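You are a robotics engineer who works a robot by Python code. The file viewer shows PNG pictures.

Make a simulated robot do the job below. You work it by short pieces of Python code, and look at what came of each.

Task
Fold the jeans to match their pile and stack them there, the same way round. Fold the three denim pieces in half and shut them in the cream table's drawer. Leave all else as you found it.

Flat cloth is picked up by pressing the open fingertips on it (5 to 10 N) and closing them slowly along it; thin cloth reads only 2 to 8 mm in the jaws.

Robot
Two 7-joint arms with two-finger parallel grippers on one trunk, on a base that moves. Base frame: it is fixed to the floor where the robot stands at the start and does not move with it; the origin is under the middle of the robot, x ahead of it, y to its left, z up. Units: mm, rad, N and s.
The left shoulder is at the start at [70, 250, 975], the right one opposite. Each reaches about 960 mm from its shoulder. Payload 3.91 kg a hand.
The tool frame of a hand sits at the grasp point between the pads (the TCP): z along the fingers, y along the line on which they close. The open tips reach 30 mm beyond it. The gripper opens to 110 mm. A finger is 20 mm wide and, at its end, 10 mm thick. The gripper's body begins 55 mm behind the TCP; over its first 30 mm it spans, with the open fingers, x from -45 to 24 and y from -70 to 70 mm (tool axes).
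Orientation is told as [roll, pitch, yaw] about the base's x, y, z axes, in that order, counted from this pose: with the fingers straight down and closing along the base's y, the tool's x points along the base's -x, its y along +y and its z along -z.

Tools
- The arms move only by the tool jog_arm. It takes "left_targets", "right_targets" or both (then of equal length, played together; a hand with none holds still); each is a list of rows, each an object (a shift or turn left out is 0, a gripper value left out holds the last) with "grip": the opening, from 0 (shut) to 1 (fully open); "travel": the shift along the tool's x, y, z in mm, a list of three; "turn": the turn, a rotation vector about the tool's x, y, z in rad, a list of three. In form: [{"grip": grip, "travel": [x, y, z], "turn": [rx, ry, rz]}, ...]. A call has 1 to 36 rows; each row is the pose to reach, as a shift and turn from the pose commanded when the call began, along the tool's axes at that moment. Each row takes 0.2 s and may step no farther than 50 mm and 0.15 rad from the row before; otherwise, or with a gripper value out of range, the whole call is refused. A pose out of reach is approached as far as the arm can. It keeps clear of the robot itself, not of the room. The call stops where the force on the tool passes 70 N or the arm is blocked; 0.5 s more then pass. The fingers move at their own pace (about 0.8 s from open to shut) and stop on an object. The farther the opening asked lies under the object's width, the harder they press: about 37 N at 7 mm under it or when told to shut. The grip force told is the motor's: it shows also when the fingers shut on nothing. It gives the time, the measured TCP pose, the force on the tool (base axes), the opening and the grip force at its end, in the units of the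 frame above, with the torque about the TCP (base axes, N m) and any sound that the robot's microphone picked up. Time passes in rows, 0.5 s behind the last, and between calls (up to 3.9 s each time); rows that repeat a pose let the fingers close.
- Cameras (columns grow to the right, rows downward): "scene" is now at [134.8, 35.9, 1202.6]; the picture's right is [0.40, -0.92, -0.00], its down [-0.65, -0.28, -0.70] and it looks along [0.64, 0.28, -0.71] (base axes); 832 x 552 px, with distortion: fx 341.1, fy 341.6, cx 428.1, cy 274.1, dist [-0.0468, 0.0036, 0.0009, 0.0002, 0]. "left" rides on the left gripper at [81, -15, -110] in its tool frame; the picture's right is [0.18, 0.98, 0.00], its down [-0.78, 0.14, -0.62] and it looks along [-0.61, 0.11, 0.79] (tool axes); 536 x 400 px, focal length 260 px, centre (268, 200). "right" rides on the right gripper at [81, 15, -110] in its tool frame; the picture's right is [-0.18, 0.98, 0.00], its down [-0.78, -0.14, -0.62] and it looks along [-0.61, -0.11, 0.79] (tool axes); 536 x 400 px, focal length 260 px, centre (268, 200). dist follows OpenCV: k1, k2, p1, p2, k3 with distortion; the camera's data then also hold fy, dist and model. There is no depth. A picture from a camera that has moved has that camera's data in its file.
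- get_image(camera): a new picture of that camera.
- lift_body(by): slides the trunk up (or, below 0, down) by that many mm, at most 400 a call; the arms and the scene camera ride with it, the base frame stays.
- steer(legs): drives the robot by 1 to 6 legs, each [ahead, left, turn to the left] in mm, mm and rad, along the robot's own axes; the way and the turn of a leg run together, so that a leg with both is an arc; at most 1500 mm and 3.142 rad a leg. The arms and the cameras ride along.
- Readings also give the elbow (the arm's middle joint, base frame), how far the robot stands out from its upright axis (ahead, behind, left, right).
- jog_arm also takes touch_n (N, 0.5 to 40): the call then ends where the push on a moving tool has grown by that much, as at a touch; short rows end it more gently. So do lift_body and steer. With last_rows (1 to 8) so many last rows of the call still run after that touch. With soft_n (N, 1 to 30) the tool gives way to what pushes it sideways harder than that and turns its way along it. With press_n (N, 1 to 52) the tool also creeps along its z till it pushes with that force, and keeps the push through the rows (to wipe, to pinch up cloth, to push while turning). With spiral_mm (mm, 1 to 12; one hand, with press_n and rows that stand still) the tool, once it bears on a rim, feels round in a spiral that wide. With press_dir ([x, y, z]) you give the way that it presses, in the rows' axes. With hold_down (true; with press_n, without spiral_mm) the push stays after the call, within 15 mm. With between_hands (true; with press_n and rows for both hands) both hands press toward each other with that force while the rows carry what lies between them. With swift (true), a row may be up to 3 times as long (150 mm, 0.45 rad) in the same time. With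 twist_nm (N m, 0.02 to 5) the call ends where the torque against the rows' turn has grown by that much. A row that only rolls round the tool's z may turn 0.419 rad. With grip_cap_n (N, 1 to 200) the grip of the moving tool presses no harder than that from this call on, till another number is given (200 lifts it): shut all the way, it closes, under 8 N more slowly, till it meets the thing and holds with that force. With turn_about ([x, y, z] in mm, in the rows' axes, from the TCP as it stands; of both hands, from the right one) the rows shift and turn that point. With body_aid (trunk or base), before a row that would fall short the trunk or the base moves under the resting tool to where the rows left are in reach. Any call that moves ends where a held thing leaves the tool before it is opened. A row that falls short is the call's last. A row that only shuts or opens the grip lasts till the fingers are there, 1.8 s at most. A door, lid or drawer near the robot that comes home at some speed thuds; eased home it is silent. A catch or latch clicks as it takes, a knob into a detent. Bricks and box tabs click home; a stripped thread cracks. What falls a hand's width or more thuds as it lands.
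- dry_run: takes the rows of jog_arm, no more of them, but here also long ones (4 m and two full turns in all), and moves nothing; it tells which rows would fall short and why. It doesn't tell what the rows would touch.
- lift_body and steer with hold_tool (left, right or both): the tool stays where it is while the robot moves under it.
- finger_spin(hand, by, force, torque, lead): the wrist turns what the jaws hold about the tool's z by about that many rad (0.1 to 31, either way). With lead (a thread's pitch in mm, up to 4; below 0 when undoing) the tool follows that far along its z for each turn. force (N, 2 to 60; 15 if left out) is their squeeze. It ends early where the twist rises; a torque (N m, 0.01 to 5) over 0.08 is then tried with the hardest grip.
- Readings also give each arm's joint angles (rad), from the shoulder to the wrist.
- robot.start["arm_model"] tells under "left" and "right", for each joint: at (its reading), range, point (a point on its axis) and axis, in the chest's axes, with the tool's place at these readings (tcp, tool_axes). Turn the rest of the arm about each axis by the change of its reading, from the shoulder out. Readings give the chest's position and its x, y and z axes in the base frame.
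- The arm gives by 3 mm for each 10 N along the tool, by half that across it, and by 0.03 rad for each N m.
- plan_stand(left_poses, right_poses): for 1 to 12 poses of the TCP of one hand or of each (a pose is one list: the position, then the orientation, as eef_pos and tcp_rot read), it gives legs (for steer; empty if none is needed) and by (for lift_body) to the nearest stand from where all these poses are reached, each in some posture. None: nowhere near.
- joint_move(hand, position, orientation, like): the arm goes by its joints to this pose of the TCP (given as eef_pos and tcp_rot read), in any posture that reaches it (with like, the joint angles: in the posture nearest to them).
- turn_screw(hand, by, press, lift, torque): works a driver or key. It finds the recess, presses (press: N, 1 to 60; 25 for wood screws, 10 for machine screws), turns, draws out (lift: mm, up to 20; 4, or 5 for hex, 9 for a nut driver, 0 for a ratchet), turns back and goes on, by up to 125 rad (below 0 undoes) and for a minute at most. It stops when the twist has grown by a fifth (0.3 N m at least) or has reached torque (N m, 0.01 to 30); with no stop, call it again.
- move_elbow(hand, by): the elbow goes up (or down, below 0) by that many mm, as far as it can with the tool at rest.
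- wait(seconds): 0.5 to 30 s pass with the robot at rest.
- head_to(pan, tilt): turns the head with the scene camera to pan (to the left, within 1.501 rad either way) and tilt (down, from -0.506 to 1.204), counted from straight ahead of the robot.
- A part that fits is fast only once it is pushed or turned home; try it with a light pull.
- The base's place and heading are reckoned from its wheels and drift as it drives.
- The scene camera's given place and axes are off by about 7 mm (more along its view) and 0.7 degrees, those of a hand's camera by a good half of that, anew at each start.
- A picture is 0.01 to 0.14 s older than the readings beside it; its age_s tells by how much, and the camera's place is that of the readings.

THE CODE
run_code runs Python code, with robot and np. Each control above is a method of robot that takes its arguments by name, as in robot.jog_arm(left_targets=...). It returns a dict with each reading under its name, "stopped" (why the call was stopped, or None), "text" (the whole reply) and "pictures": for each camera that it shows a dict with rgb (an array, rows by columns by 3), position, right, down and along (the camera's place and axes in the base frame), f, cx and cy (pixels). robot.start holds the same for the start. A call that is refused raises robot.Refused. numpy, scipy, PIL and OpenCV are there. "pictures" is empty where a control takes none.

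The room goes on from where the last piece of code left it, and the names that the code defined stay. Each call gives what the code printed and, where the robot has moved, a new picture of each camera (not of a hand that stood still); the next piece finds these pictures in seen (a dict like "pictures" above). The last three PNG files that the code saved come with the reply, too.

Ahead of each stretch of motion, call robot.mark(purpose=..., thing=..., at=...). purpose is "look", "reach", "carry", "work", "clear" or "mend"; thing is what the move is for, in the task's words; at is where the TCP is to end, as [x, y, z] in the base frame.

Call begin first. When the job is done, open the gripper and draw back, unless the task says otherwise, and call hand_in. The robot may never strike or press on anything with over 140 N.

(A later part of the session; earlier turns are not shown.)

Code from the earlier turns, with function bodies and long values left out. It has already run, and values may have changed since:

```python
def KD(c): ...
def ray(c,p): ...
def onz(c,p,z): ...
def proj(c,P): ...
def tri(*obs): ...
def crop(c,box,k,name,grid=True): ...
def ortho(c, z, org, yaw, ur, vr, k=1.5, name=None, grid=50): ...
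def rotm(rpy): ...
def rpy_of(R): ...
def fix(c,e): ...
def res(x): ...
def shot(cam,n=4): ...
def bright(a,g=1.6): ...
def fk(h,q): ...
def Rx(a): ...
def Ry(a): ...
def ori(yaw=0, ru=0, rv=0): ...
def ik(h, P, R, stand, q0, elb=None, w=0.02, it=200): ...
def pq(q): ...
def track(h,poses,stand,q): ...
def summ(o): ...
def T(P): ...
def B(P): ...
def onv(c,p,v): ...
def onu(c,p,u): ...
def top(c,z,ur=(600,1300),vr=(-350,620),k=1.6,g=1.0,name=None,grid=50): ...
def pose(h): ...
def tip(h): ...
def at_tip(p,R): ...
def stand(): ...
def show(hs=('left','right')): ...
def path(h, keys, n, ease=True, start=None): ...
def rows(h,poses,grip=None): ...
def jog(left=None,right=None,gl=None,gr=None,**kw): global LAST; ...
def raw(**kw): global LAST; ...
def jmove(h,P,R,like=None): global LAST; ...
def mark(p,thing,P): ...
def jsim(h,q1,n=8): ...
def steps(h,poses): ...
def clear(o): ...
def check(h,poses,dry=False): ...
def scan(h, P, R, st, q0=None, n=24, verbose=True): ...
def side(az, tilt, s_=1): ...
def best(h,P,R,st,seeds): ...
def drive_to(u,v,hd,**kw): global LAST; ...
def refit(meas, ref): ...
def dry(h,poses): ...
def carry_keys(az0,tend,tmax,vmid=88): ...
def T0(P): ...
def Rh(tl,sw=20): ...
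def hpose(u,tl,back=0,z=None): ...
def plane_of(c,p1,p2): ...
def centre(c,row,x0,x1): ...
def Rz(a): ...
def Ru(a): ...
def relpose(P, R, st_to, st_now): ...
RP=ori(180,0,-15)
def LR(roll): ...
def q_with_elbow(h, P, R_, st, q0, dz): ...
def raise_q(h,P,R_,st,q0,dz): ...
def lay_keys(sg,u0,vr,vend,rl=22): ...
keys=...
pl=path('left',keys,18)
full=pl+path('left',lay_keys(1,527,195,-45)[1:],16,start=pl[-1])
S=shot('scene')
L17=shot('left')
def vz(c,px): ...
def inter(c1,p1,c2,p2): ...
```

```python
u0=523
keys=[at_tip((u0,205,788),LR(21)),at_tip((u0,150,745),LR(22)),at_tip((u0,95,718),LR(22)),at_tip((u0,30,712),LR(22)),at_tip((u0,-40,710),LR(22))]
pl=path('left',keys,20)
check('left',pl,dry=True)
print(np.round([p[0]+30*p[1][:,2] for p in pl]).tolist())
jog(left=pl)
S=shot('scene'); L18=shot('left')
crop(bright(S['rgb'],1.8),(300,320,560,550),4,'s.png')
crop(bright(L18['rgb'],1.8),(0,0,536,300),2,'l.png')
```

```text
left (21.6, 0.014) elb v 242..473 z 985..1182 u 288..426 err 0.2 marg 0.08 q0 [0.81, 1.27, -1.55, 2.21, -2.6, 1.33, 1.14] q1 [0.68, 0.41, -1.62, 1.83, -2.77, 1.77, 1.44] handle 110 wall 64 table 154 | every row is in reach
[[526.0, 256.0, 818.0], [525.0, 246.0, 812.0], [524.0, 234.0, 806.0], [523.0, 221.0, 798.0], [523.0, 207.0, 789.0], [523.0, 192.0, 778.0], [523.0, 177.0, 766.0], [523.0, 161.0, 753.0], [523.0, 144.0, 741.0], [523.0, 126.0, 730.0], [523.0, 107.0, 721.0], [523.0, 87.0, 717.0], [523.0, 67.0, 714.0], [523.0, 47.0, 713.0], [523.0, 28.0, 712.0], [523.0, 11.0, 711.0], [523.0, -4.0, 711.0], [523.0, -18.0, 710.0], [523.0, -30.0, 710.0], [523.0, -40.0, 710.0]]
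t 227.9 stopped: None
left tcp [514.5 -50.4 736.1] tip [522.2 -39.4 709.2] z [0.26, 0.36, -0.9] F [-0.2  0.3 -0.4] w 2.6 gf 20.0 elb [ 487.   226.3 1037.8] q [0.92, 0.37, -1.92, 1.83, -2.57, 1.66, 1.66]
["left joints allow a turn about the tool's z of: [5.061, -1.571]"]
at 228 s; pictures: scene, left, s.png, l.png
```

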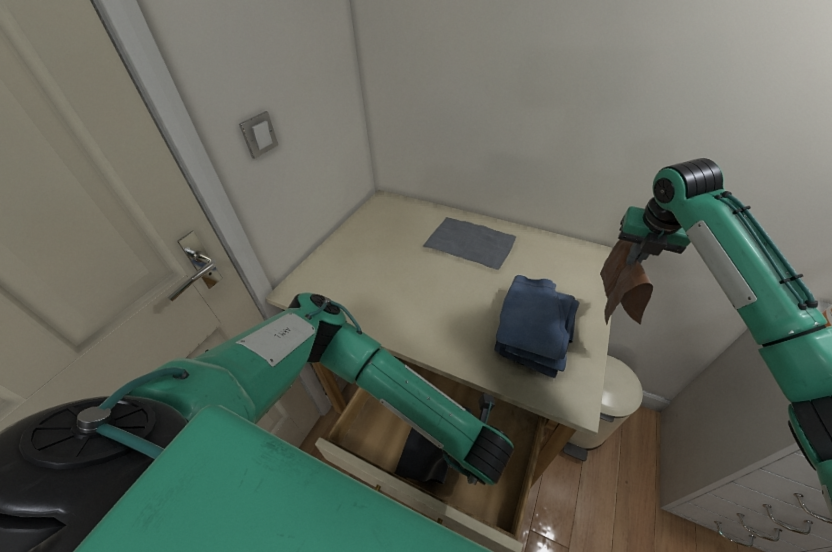

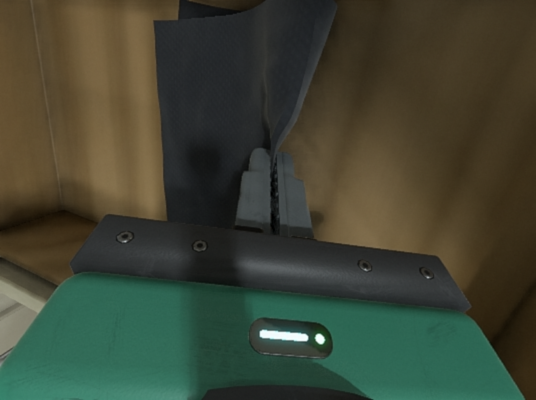

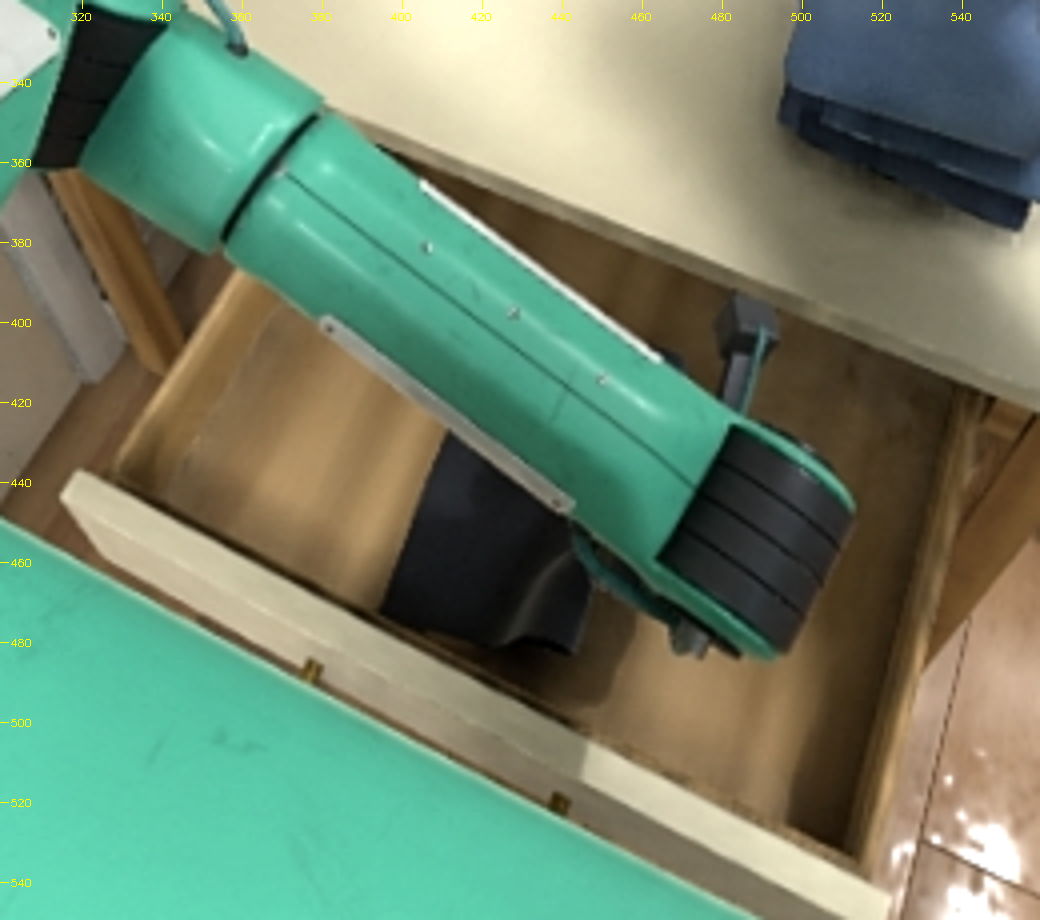

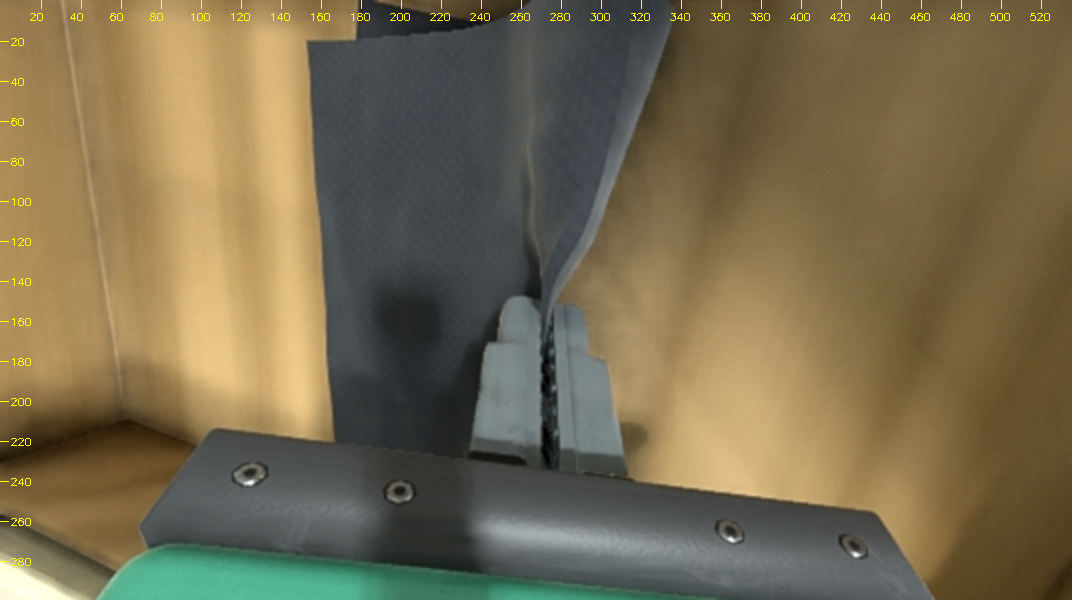

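```python
top(L18,695,(380,680),(-150,220),3,2.0,'t2.png')
top(S,692,(380,680),(-220,220),2.5,2.0,'t1.png')
```

```text
at 228 s; pictures: t2.png, t1.png
```

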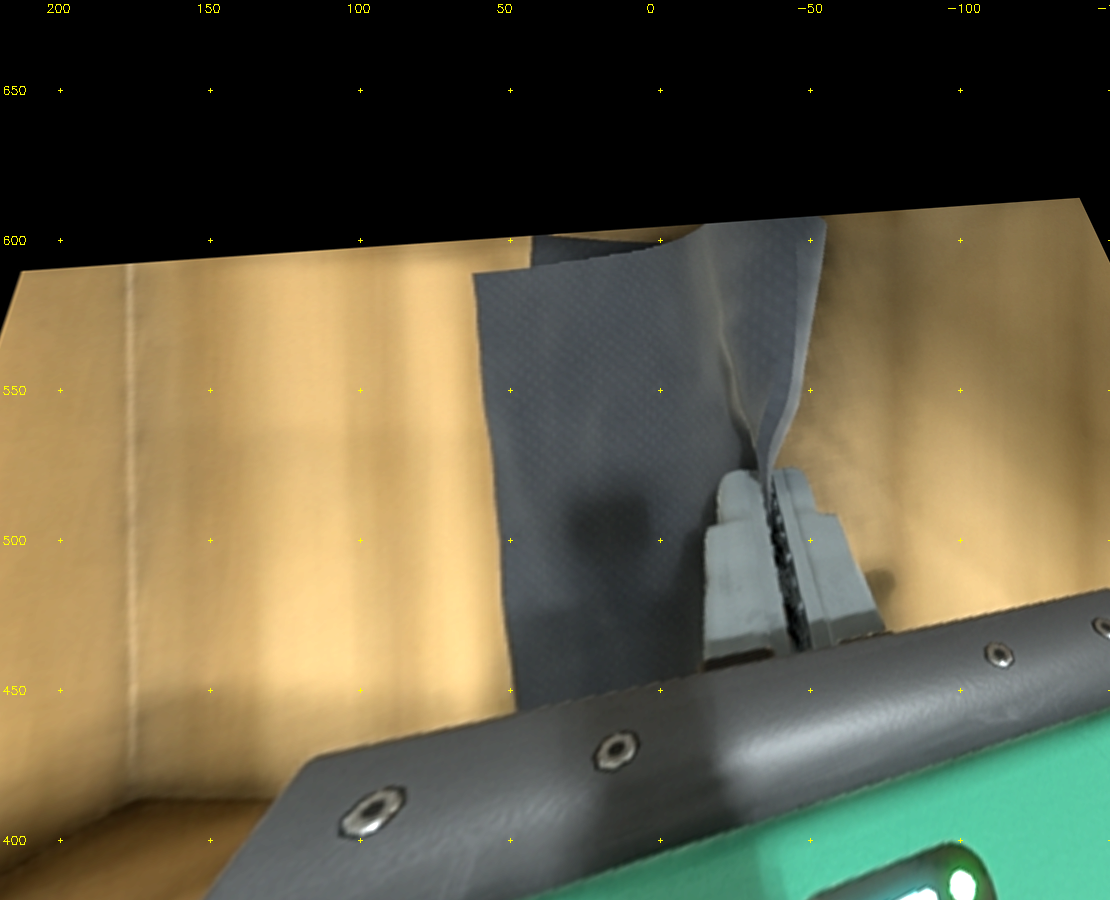

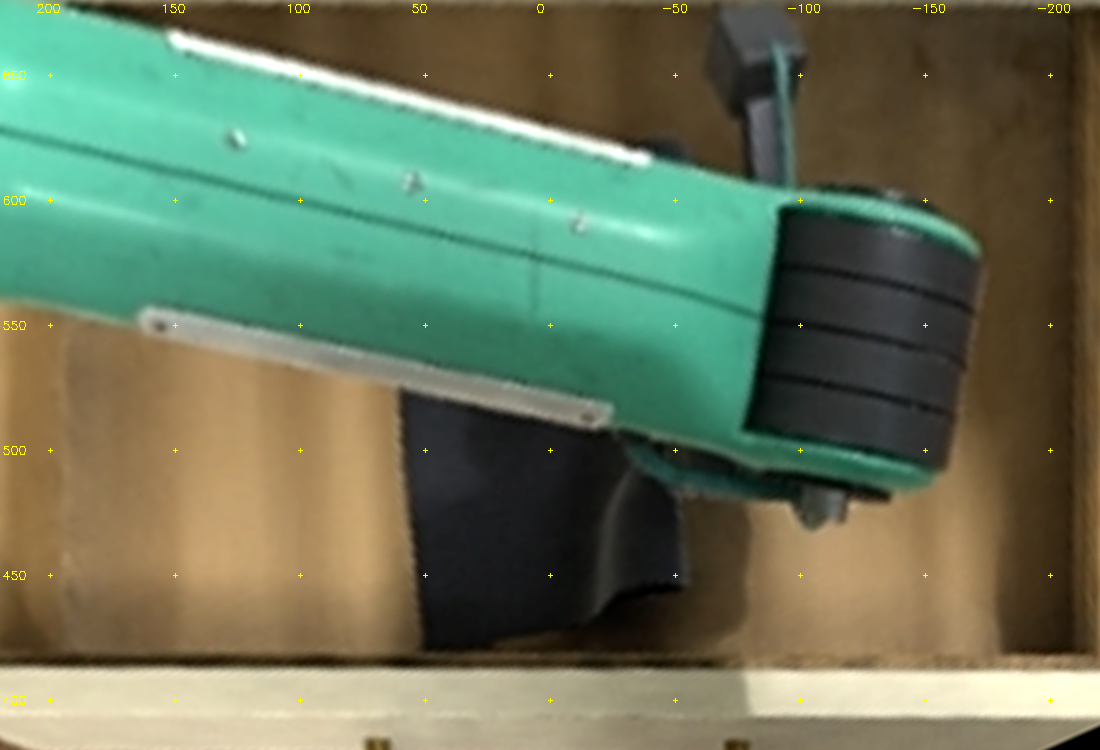

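```python
pl=path('left',[at_tip((524,-50,697),LR(32))],5)
check('left',pl,dry=True)
jog(left=pl)
L19=shot('left')
top(L19,686,(380,680),(-150,220),3,2.0,'t2.png')
crop(bright(L19['rgb'],1.8),(0,0,536,300),2,'l.png')
```

```text
left (5.2, 0.042) elb v 178..219 z 1027..1039 u 491..496 err 0.1 marg 0.22 q0 [0.91, 0.35, -1.91, 1.81, -2.56, 1.68, 1.65] q1 [0.9, 0.25, -1.94, 1.69, -2.53, 1.79, 1.64] handle 262 wall 318 table 137 | every row is in reach
t 229.4 stopped: None
left tcp [516.2 -66.  721.3] tip [524.1 -50.7 696.8] z [0.26, 0.51, -0.82] F [ 0.  -0.2 -0.8] w 2.6 gf 19.7 elb [ 514.   162.7 1048. ] q [0.98, 0.2, -2.06, 1.68, -2.45, 1.73, 1.72]
["left joints allow a turn about the tool's z of: [4.887, -1.571]"]
at 230 s; pictures: scene, left, t2.png, l.png
```

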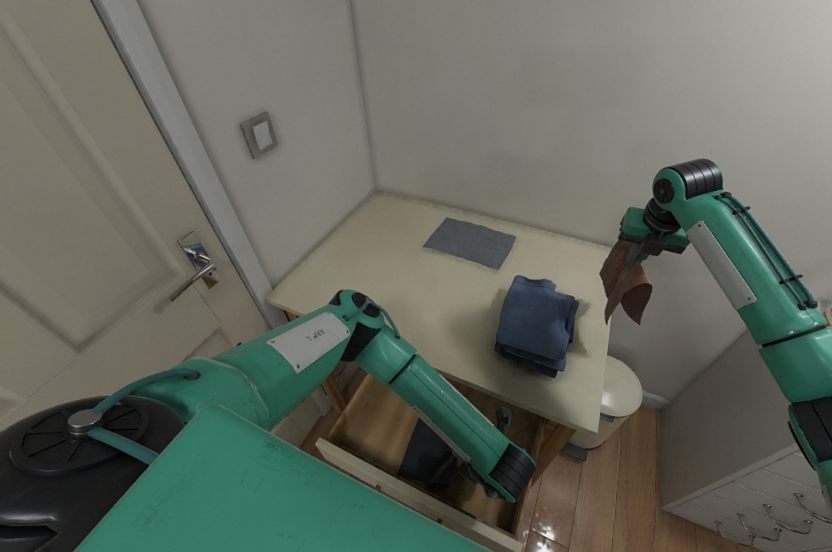

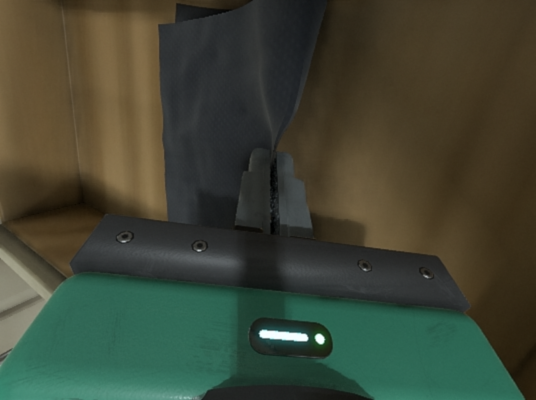

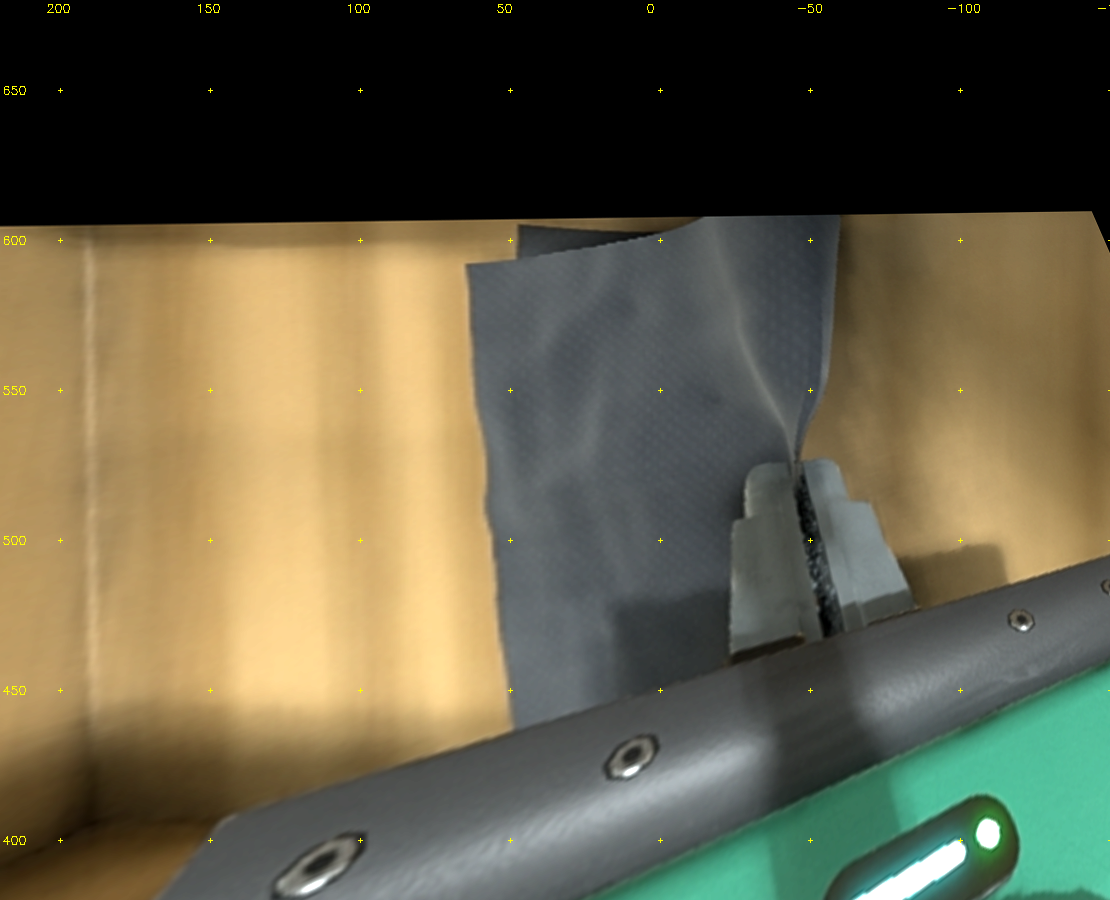

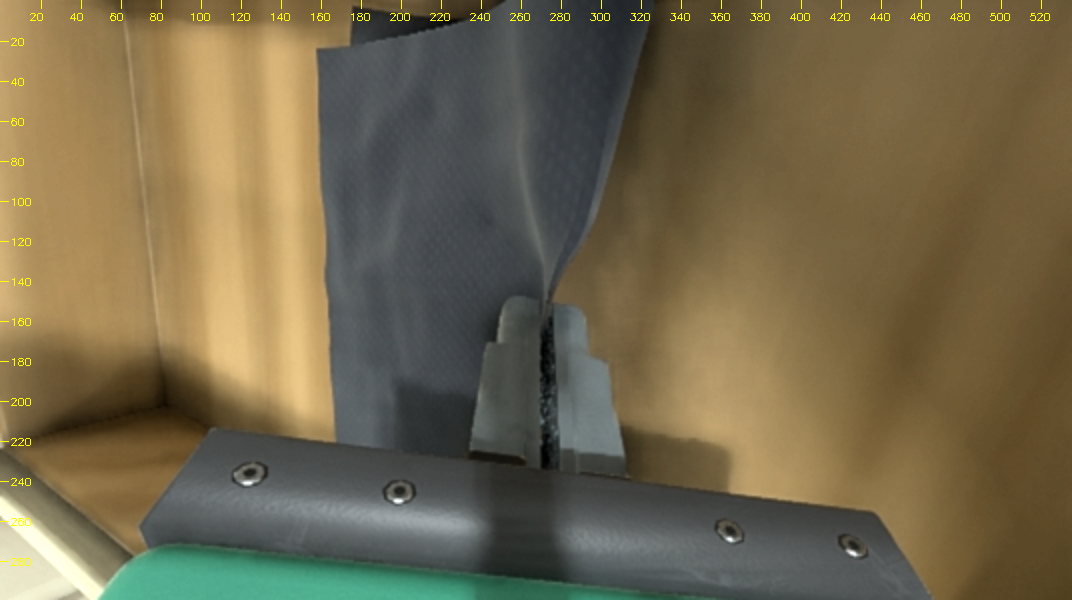

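```python
sn=stand()
FS2=(312,-60,-0.0,1275)
Lk=relpose(*at_tip((1095,133,905),RP),FS2,sn); print(Lk[0])
keys=[at_tip((524,-53,699),LR(32)),at_tip((523,-76,712),LR(28)),at_tip((520,-80,760),LR(20)),at_tip((535,-40,845),LR(12)),at_tip((700,40,895),LR(3)),Lk]
p1=path('left',keys[:1],2)+path('left',keys[1:],22,start=keys[0])
check('left',p1,dry=True)
print(np.round([p[0]+30*p[1][:,2] for p in p1]).tolist())
```

```text
[898.5  46.7 934. ]
left (37.7, 0.063) elb v 157..355 z 1051..1205 u 487..553 err 0.0 marg 0.27 q0 [0.98, 0.2, -2.05, 1.69, -2.44, 1.73, 1.72] q1 [1.36, 0.45, -1.62, 1.12, -1.86, 1.17, 0.74] handle 196 wall 182 table 138 | every row is in reach
[[524.0, -52.0, 698.0], [524.0, -53.0, 699.0], [523.0, -70.0, 706.0], [523.0, -77.0, 717.0], [521.0, -78.0, 738.0], [520.0, -80.0, 762.0], [522.0, -75.0, 787.0], [526.0, -62.0, 814.0], [532.0, -46.0, 838.0], [541.0, -32.0, 852.0], [559.0, -16.0, 864.0], [586.0, 1.0, 874.0], [618.0, 17.0, 882.0], [653.0, 30.0, 889.0], [686.0, 38.0, 894.0], [716.0, 41.0, 896.0], [744.0, 43.0, 899.0], [773.0, 44.0, 901.0], [800.0, 45.0, 902.0], [826.0, 46.0, 903.0], [850.0, 47.0, 904.0], [872.0, 47.0, 905.0], [891.0, 47.0, 905.0], [906.0, 47.0, 905.0]]
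at 230 s; pictures: scene
```

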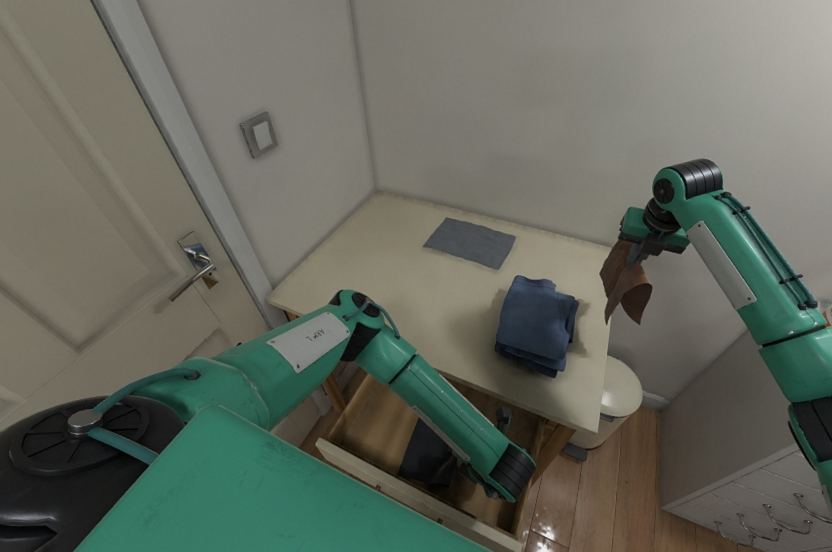

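```python
keys=[at_tip((523,-76,710),LR(29)),at_tip((520,-80,760),LR(20)),at_tip((535,-35,850),LR(10))]
mark('clear','black denim piece',keys[-1][0])
P,R_=pose('left')
p1=[(P,R_)]+path('left',keys,10)
print(dry('left',p1))
jog(left=p1,gl=[22]*6+[26,32,40,48,54])
L20=shot('left'); S=shot('scene')
top(L20,686,(380,680),(-220,220),2.5,2.0,'t2.png')
crop(bright(S['rgb'],1.8),(300,320,560,550),4,'s.png')
```

```text
every row is in reach
t 233.0 stopped: None
left tcp [527.2 -39.4 877.7] tip [535.1 -34.5 849.2] z [0.26, 0.16, -0.95] F [ 0.3  0.1 -0.3] w 53.6 gf 0.1 elb [ 511.8  290.5 1133.1] q [1.17, 0.55, -1.84, 2.19, -2.38, 1.61, 1.72]
["left joints allow a turn about the tool's z of: [5.236, -1.92]"]
at 233 s; pictures: scene, left, t2.png, s.png
```

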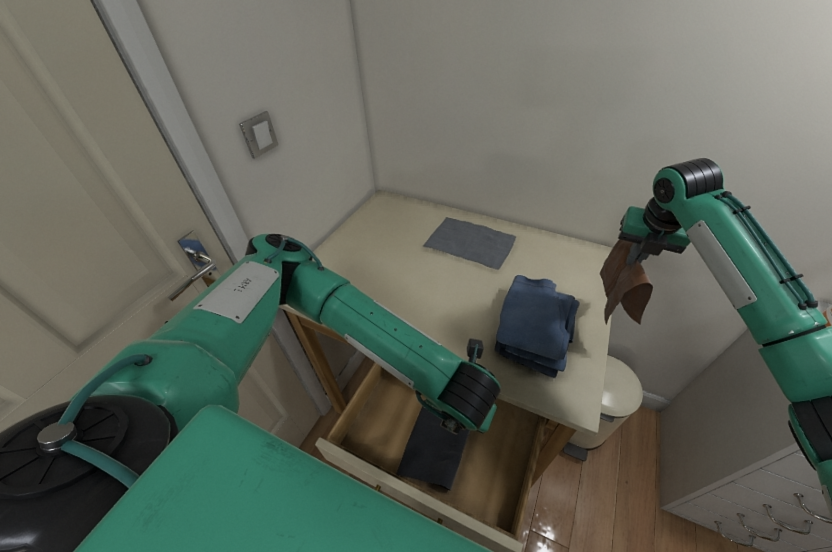

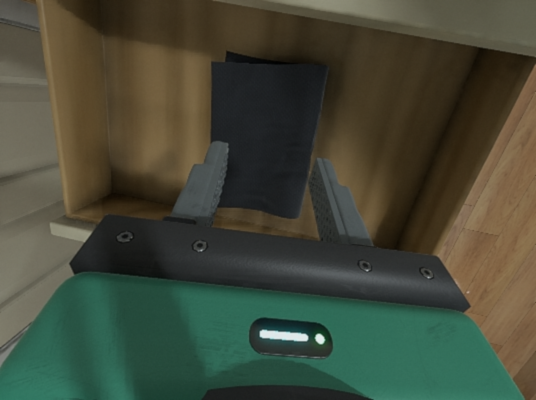

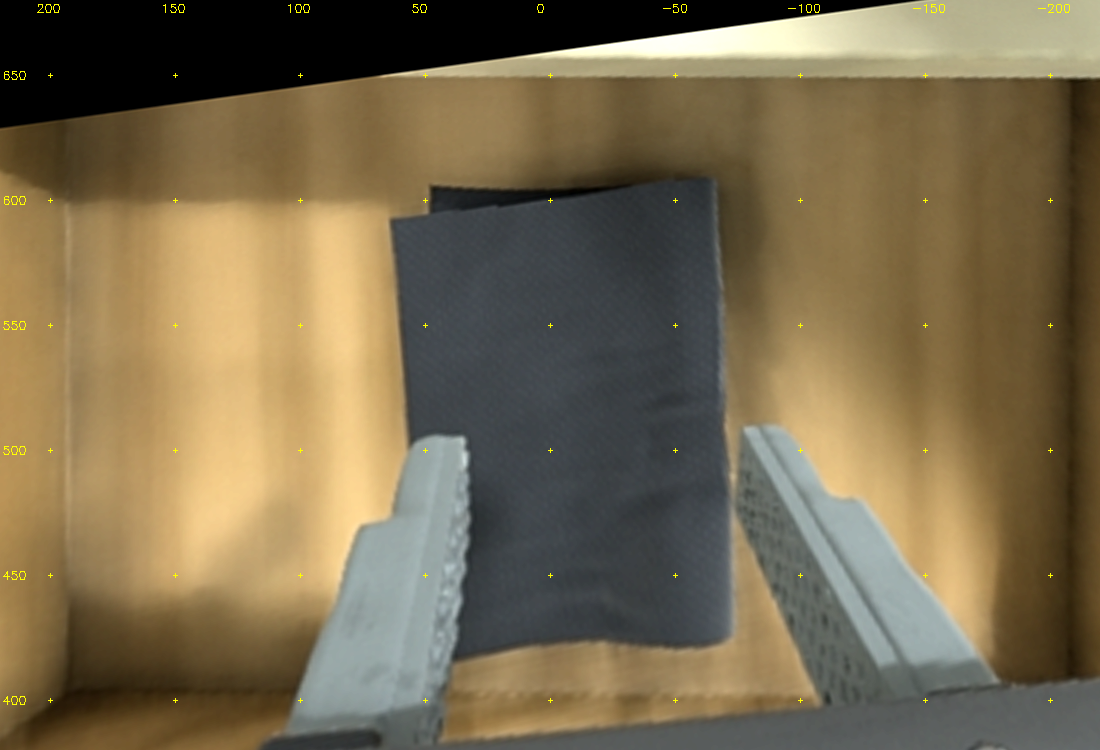

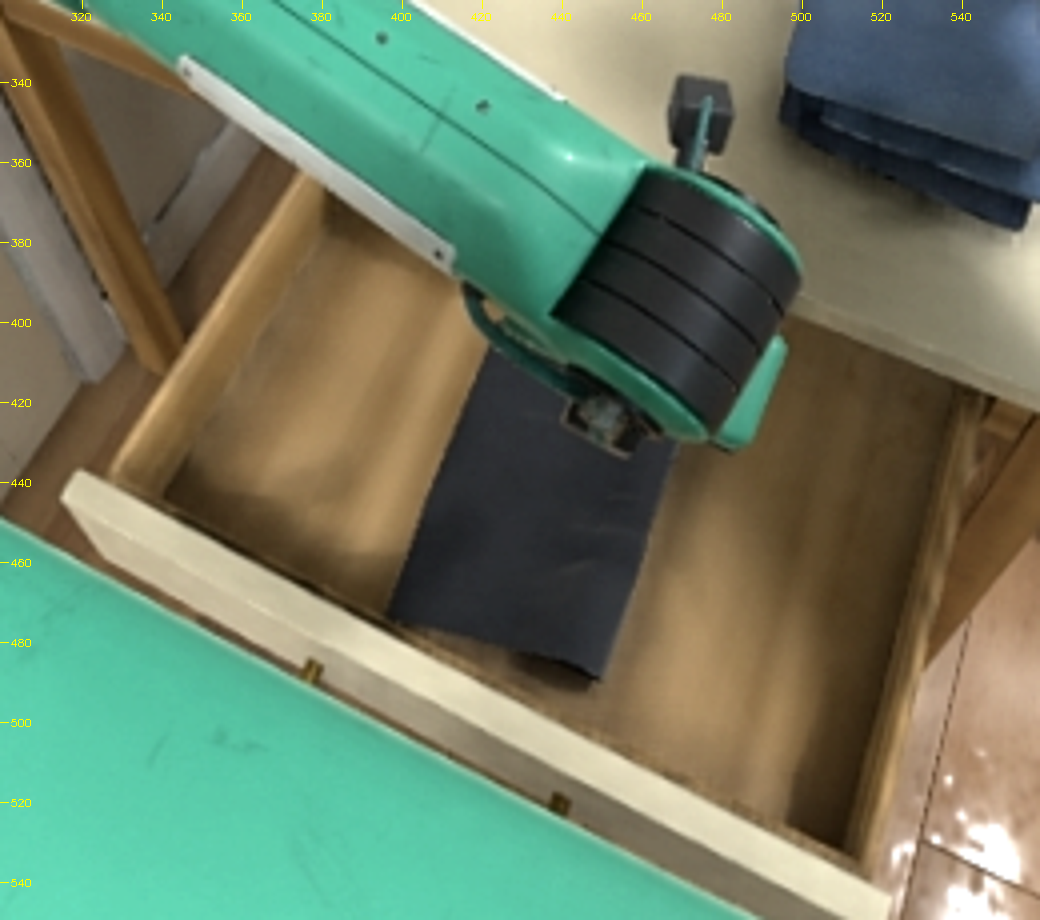

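```python
u0=524
kr=[at_tip((740,-298,1005),LR(-5)),at_tip((562,-292,938),LR(-11)),at_tip((530,-286,882),LR(-13)),at_tip((u0,-282,822),LR(-14))]
pr=path('right',kr,18)
pl=path('left',[at_tip((700,45,895),LR(3)),Lk],12); pl=pl+[pl[-1]]*6
check('right',pr,dry=True); check('left',pl,dry=True)
k2=[at_tip((u0,-218,788),LR(-20)),at_tip((u0,-168,745),LR(-24)),at_tip((u0,-122,712),LR(-29)),at_tip((u0,-90,698),LR(-32))]
full=pr+path('right',k2,15,start=pr[-1])
check('right',full,dry=True)
```

```text
right (36.3, 0.019) elb v -612..-509 z 1021..1132 u 444..562 err 0.0 marg 0.01 q0 [1.15, 0.32, -0.88, 1.27, 0.82, -1.73, -2.48] q1 [0.74, 0.57, -1.47, 2.16, 0.52, -1.87, -1.68] handle 729 wall 401 table 235 | every row is in reach
left (39.1, 0.025) elb v 255..361 z 1149..1205 u 482..553 err 0.1 marg 0.33 q0 [1.2, 0.59, -1.82, 2.18, -2.34, 1.57, 1.66] q1 [1.36, 0.45, -1.62, 1.12, -1.86, 1.17, 0.74] handle 191 wall 176 table 256 | every row is in reach
right (36.3, 0.028) elb v -612..-338 z 966..1132 u 444..562 err 0.0 marg 0.01 q0 [1.15, 0.32, -0.88, 1.27, 0.82, -1.73, -2.48] q1 [0.68, -0.11, -1.66, 1.3, 0.41, -1.93, -1.69] handle 490 wall 401 table 138 | right hand would fall short: row 24, 25, 26, 27, 28, 29, 30, 31, 32, 33 (row 24: the arm would meet the other arm; short by 15.0 mm and 0.017 rad; the last pose is in reach with the trunk moved by 50.0 mm; with body_aid the robot looks for a place from which the rows are in reach)
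at 233 s; pictures: scene
```

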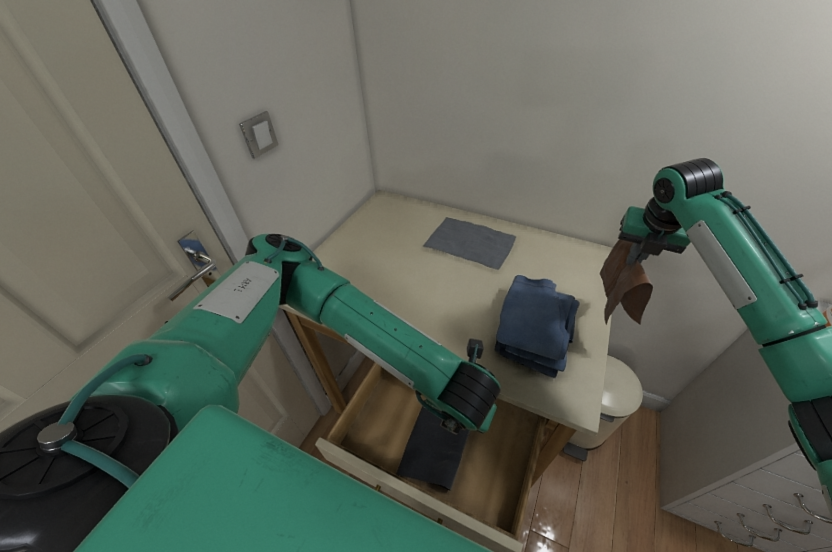

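```python
mark('carry','brown denim piece',k2[-1][0])
jog(left=pl,right=pr,gl=60)
S=shot('scene'); R21=shot('right')
top(R21,752,(350,680),(-380,0),2.5,1.6,'t2.png')
top(S,690,(380,700),(-380,220),2,1.8,'t1.png')
```

```text
t 237.7 stopped: None
left tcp [898.6  48.1 933.7] tip [906.2  48.3 904.7] z [0.26, 0.01, -0.97] F [-0.3  0.2 -0.5] w 59.6 gf 0.1 elb [ 550.5  257.2 1196.9] q [1.36, 0.45, -1.61, 1.13, -1.87, 1.17, 0.75]
right tcp [ 516.  -274.4  850.3] tip [ 523.8 -281.3  822.2] z [0.26, -0.23, -0.94] F [-0.2 -0.5 -0.2] w 2.6 gf 12.8 elb [ 496. -596. 1082.] q [1.0, 0.56, -1.76, 2.16, 0.65, -1.74, -1.48]
["left joints allow a turn about the tool's z of: [3.665, -2.269]", "right joints allow a turn about the tool's z of: [5.934, -2.094]"]
at 238 s; pictures: scene, right, left, t2.png, t1.png
```

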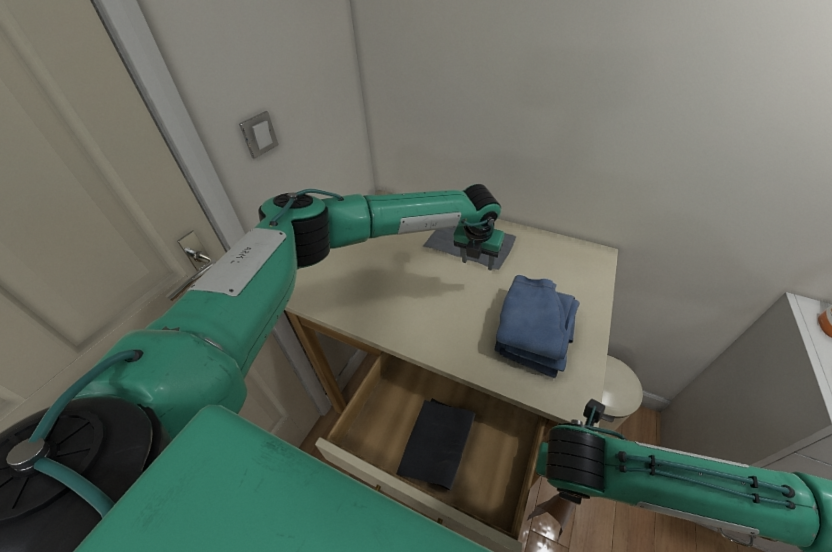

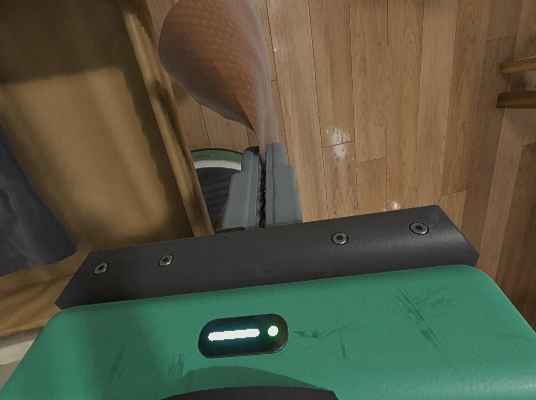

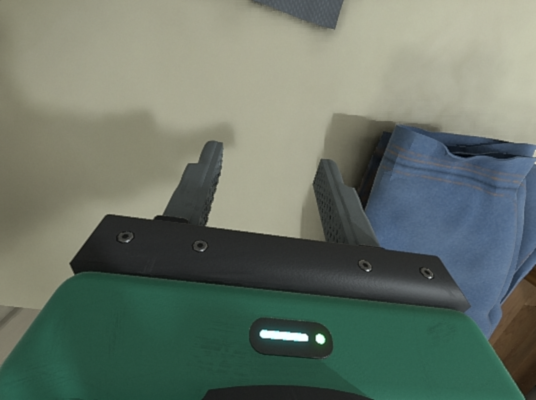

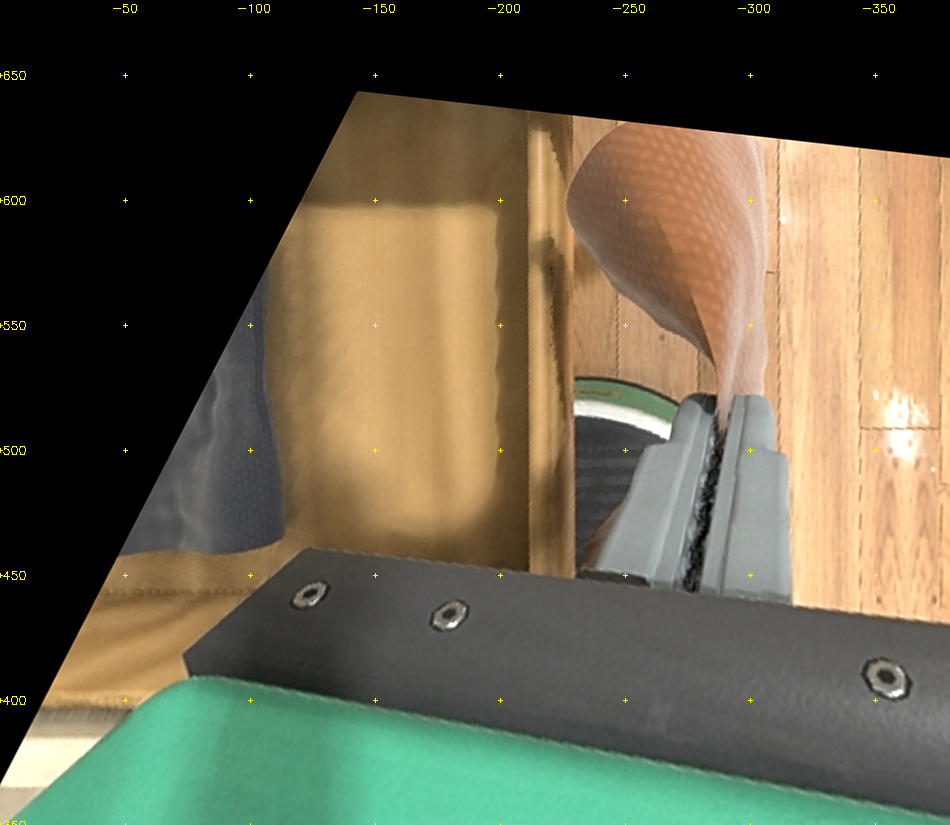

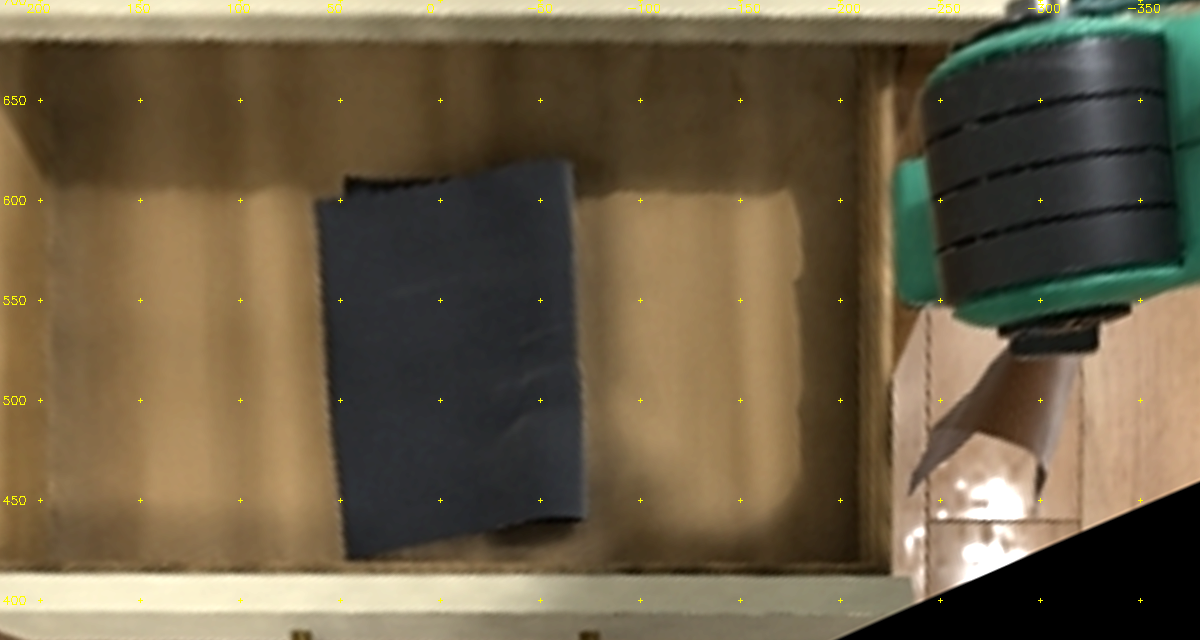

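```python
k2=[at_tip((u0,-220,788),LR(-19)),at_tip((u0,-170,745),LR(-24)),at_tip((u0,-124,713),LR(-29)),at_tip((u0,-91,699),LR(-32))]
pr=path('right',k2,16)
d=dry('right',pr); print(d)
if 'every row' in d:
    jog(right=pr)
    S=shot('scene'); R22=shot('right')
    top(R22,686,(380,680),(-260,100),3,1.6,'t2.png')
    top(S,690,(380,700),(-280,220),2,1.8,'t1.png')
```

```text
every row is in reach
t 242.0 stopped: None
right tcp [516.6 -74.7 723. ] tip [524.3 -90.  698.4] z [0.26, -0.51, -0.82] F [-0.4 -0.6 -0.3] w 2.6 gf 13.3 elb [ 485.4 -326.7 1004. ] q [0.83, -0.14, -1.86, 1.3, 0.66, -1.84, -1.53]
["right joints allow a turn about the tool's z of: [2.793, -1.571]"]
at 242 s; pictures: scene, right, t2.png, t1.png
```

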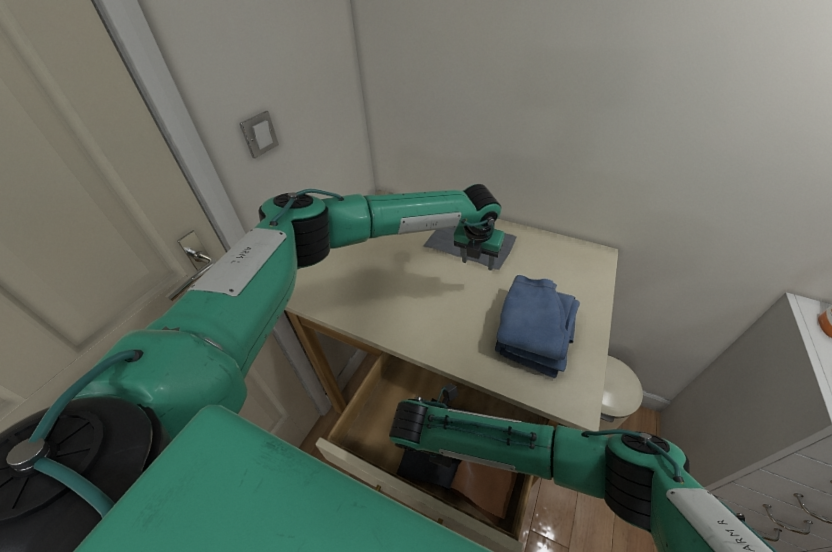

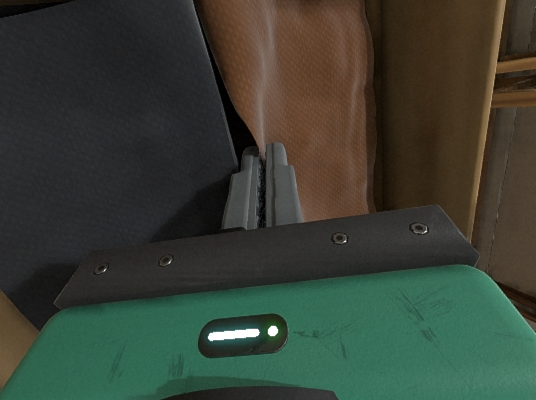

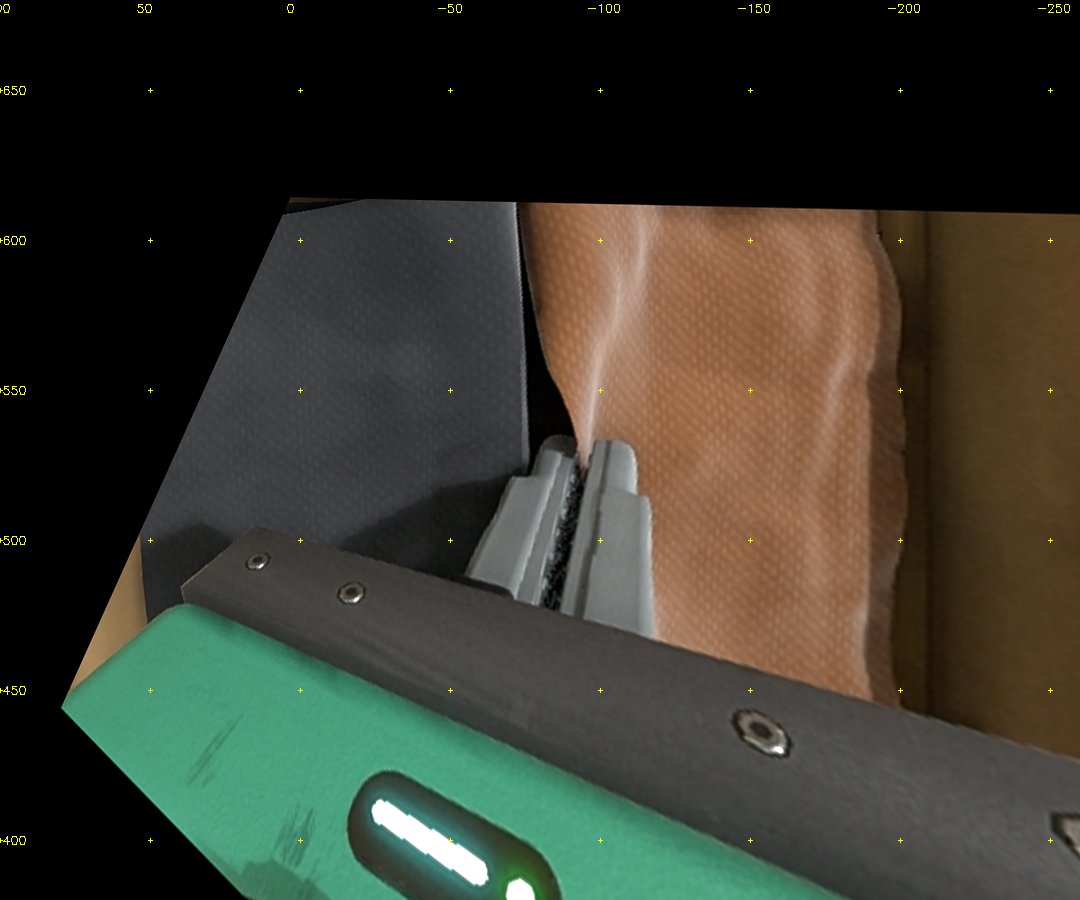

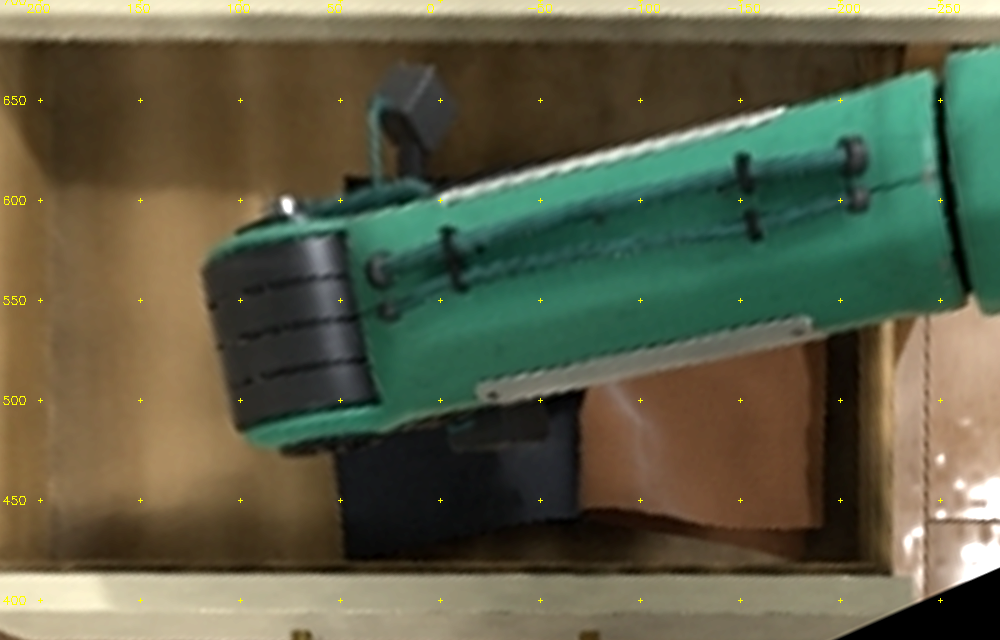

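```python
crop(bright(R22['rgb'],2.0),(280,0,440,230),5,'r.png')
crop(bright(S['rgb'],2.2),(430,450,540,540),10,'s.png')
```

```text
at 242 s; pictures: r.png, s.png
```

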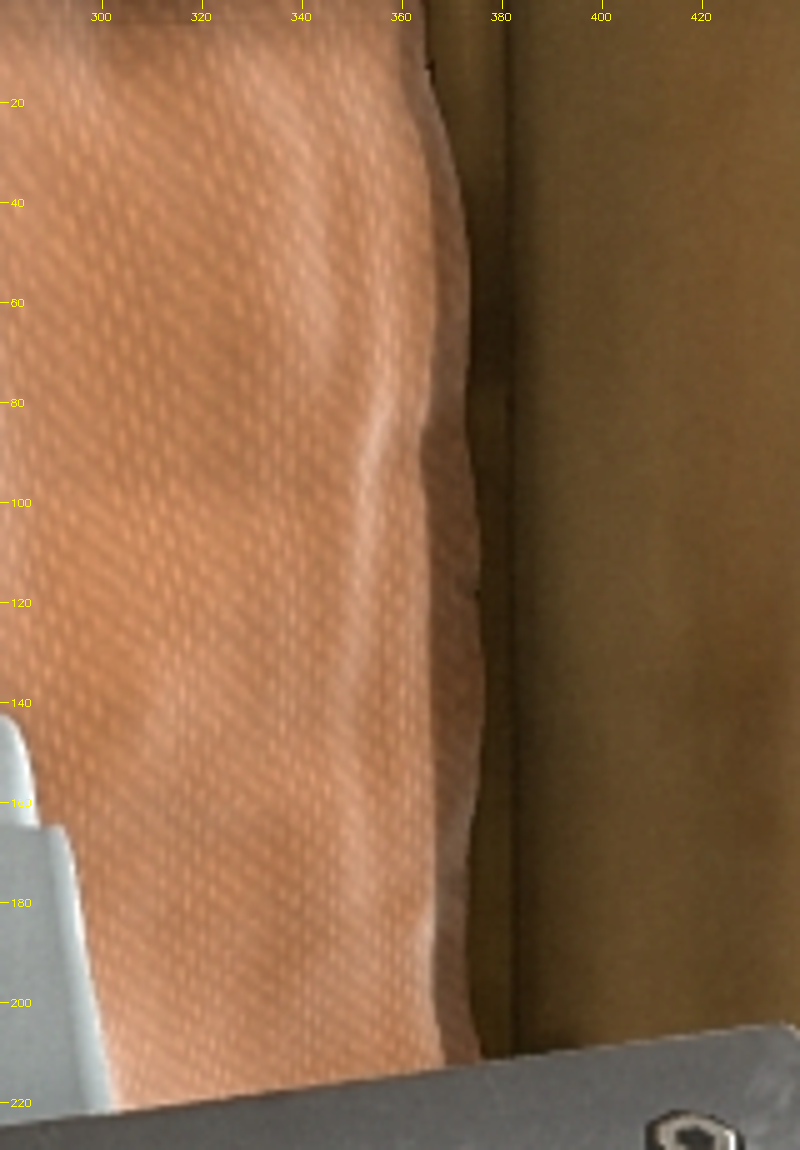

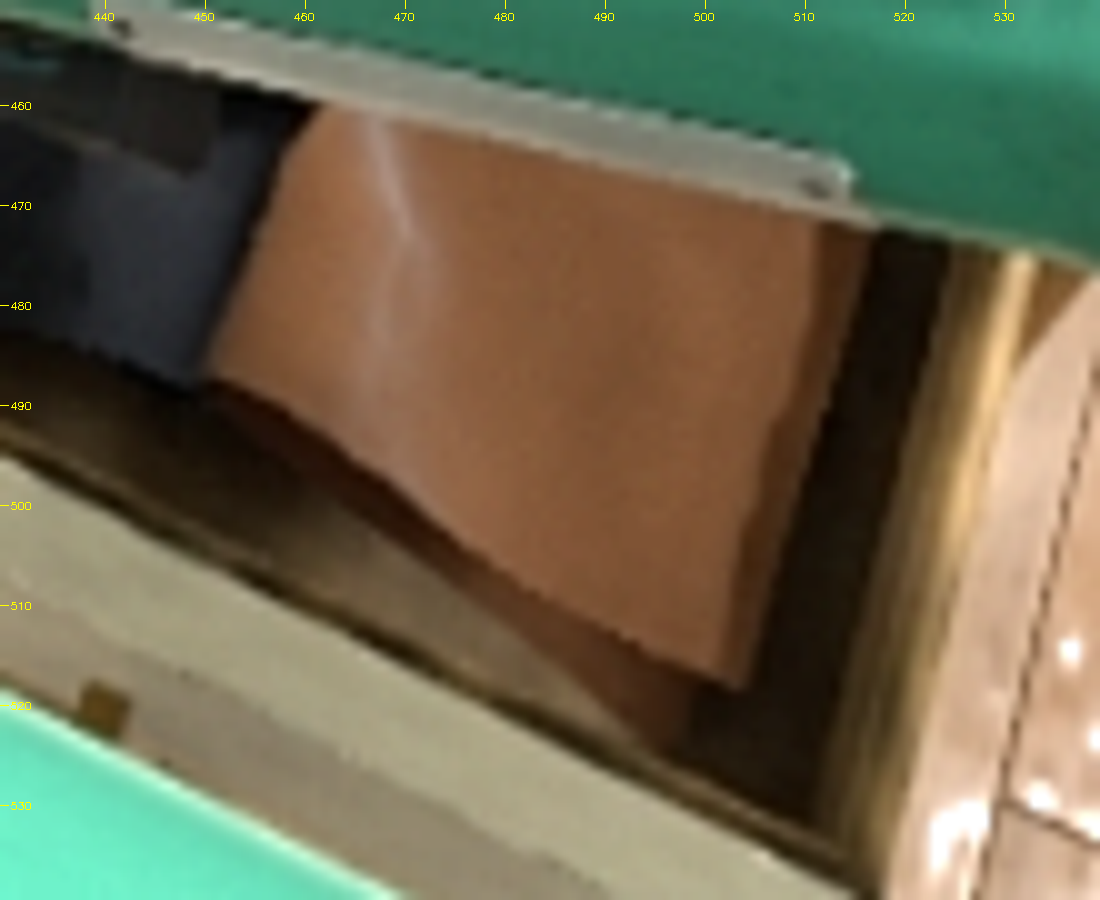

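```python
P,R_=pose('right')
keys=[at_tip((523,-73,716),LR(-29)),at_tip((520,-72,768),LR(-20)),at_tip((500,-150,850),ori(172,-8,-13)),at_tip((450,-345,885),ori(150,0,-8))]
p1=[(P,R_)]+path('right',keys,18)
check('right',p1,dry=True)
print(np.round([p[0]+30*p[1][:,2] for p in p1]).tolist())
```

```text
right (30.7, 0.069) elb v -714..-323 z 1006..1095 u 383..518 err 0.2 marg 0.01 q0 [0.83, -0.14, -1.86, 1.3, 0.66, -1.84, -1.54] q1 [0.75, 0.94, -1.4, 2.51, 0.75, -1.63, -1.11] handle 479 wall 526 table 138 | every row is in reach
[[524.0, -90.0, 698.0], [524.0, -78.0, 707.0], [523.0, -73.0, 721.0], [522.0, -72.0, 740.0], [521.0, -72.0, 761.0], [518.0, -75.0, 782.0], [515.0, -88.0, 803.0], [510.0, -108.0, 824.0], [504.0, -131.0, 841.0], [499.0, -154.0, 851.0], [493.0, -177.0, 859.0], [487.0, -200.0, 866.0], [481.0, -224.0, 872.0], [475.0, -248.0, 877.0], [469.0, -271.0, 880.0], [463.0, -293.0, 883.0], [458.0, -313.0, 884.0], [454.0, -331.0, 885.0], [450.0, -345.0, 885.0]]
at 242 s; pictures: scene
```

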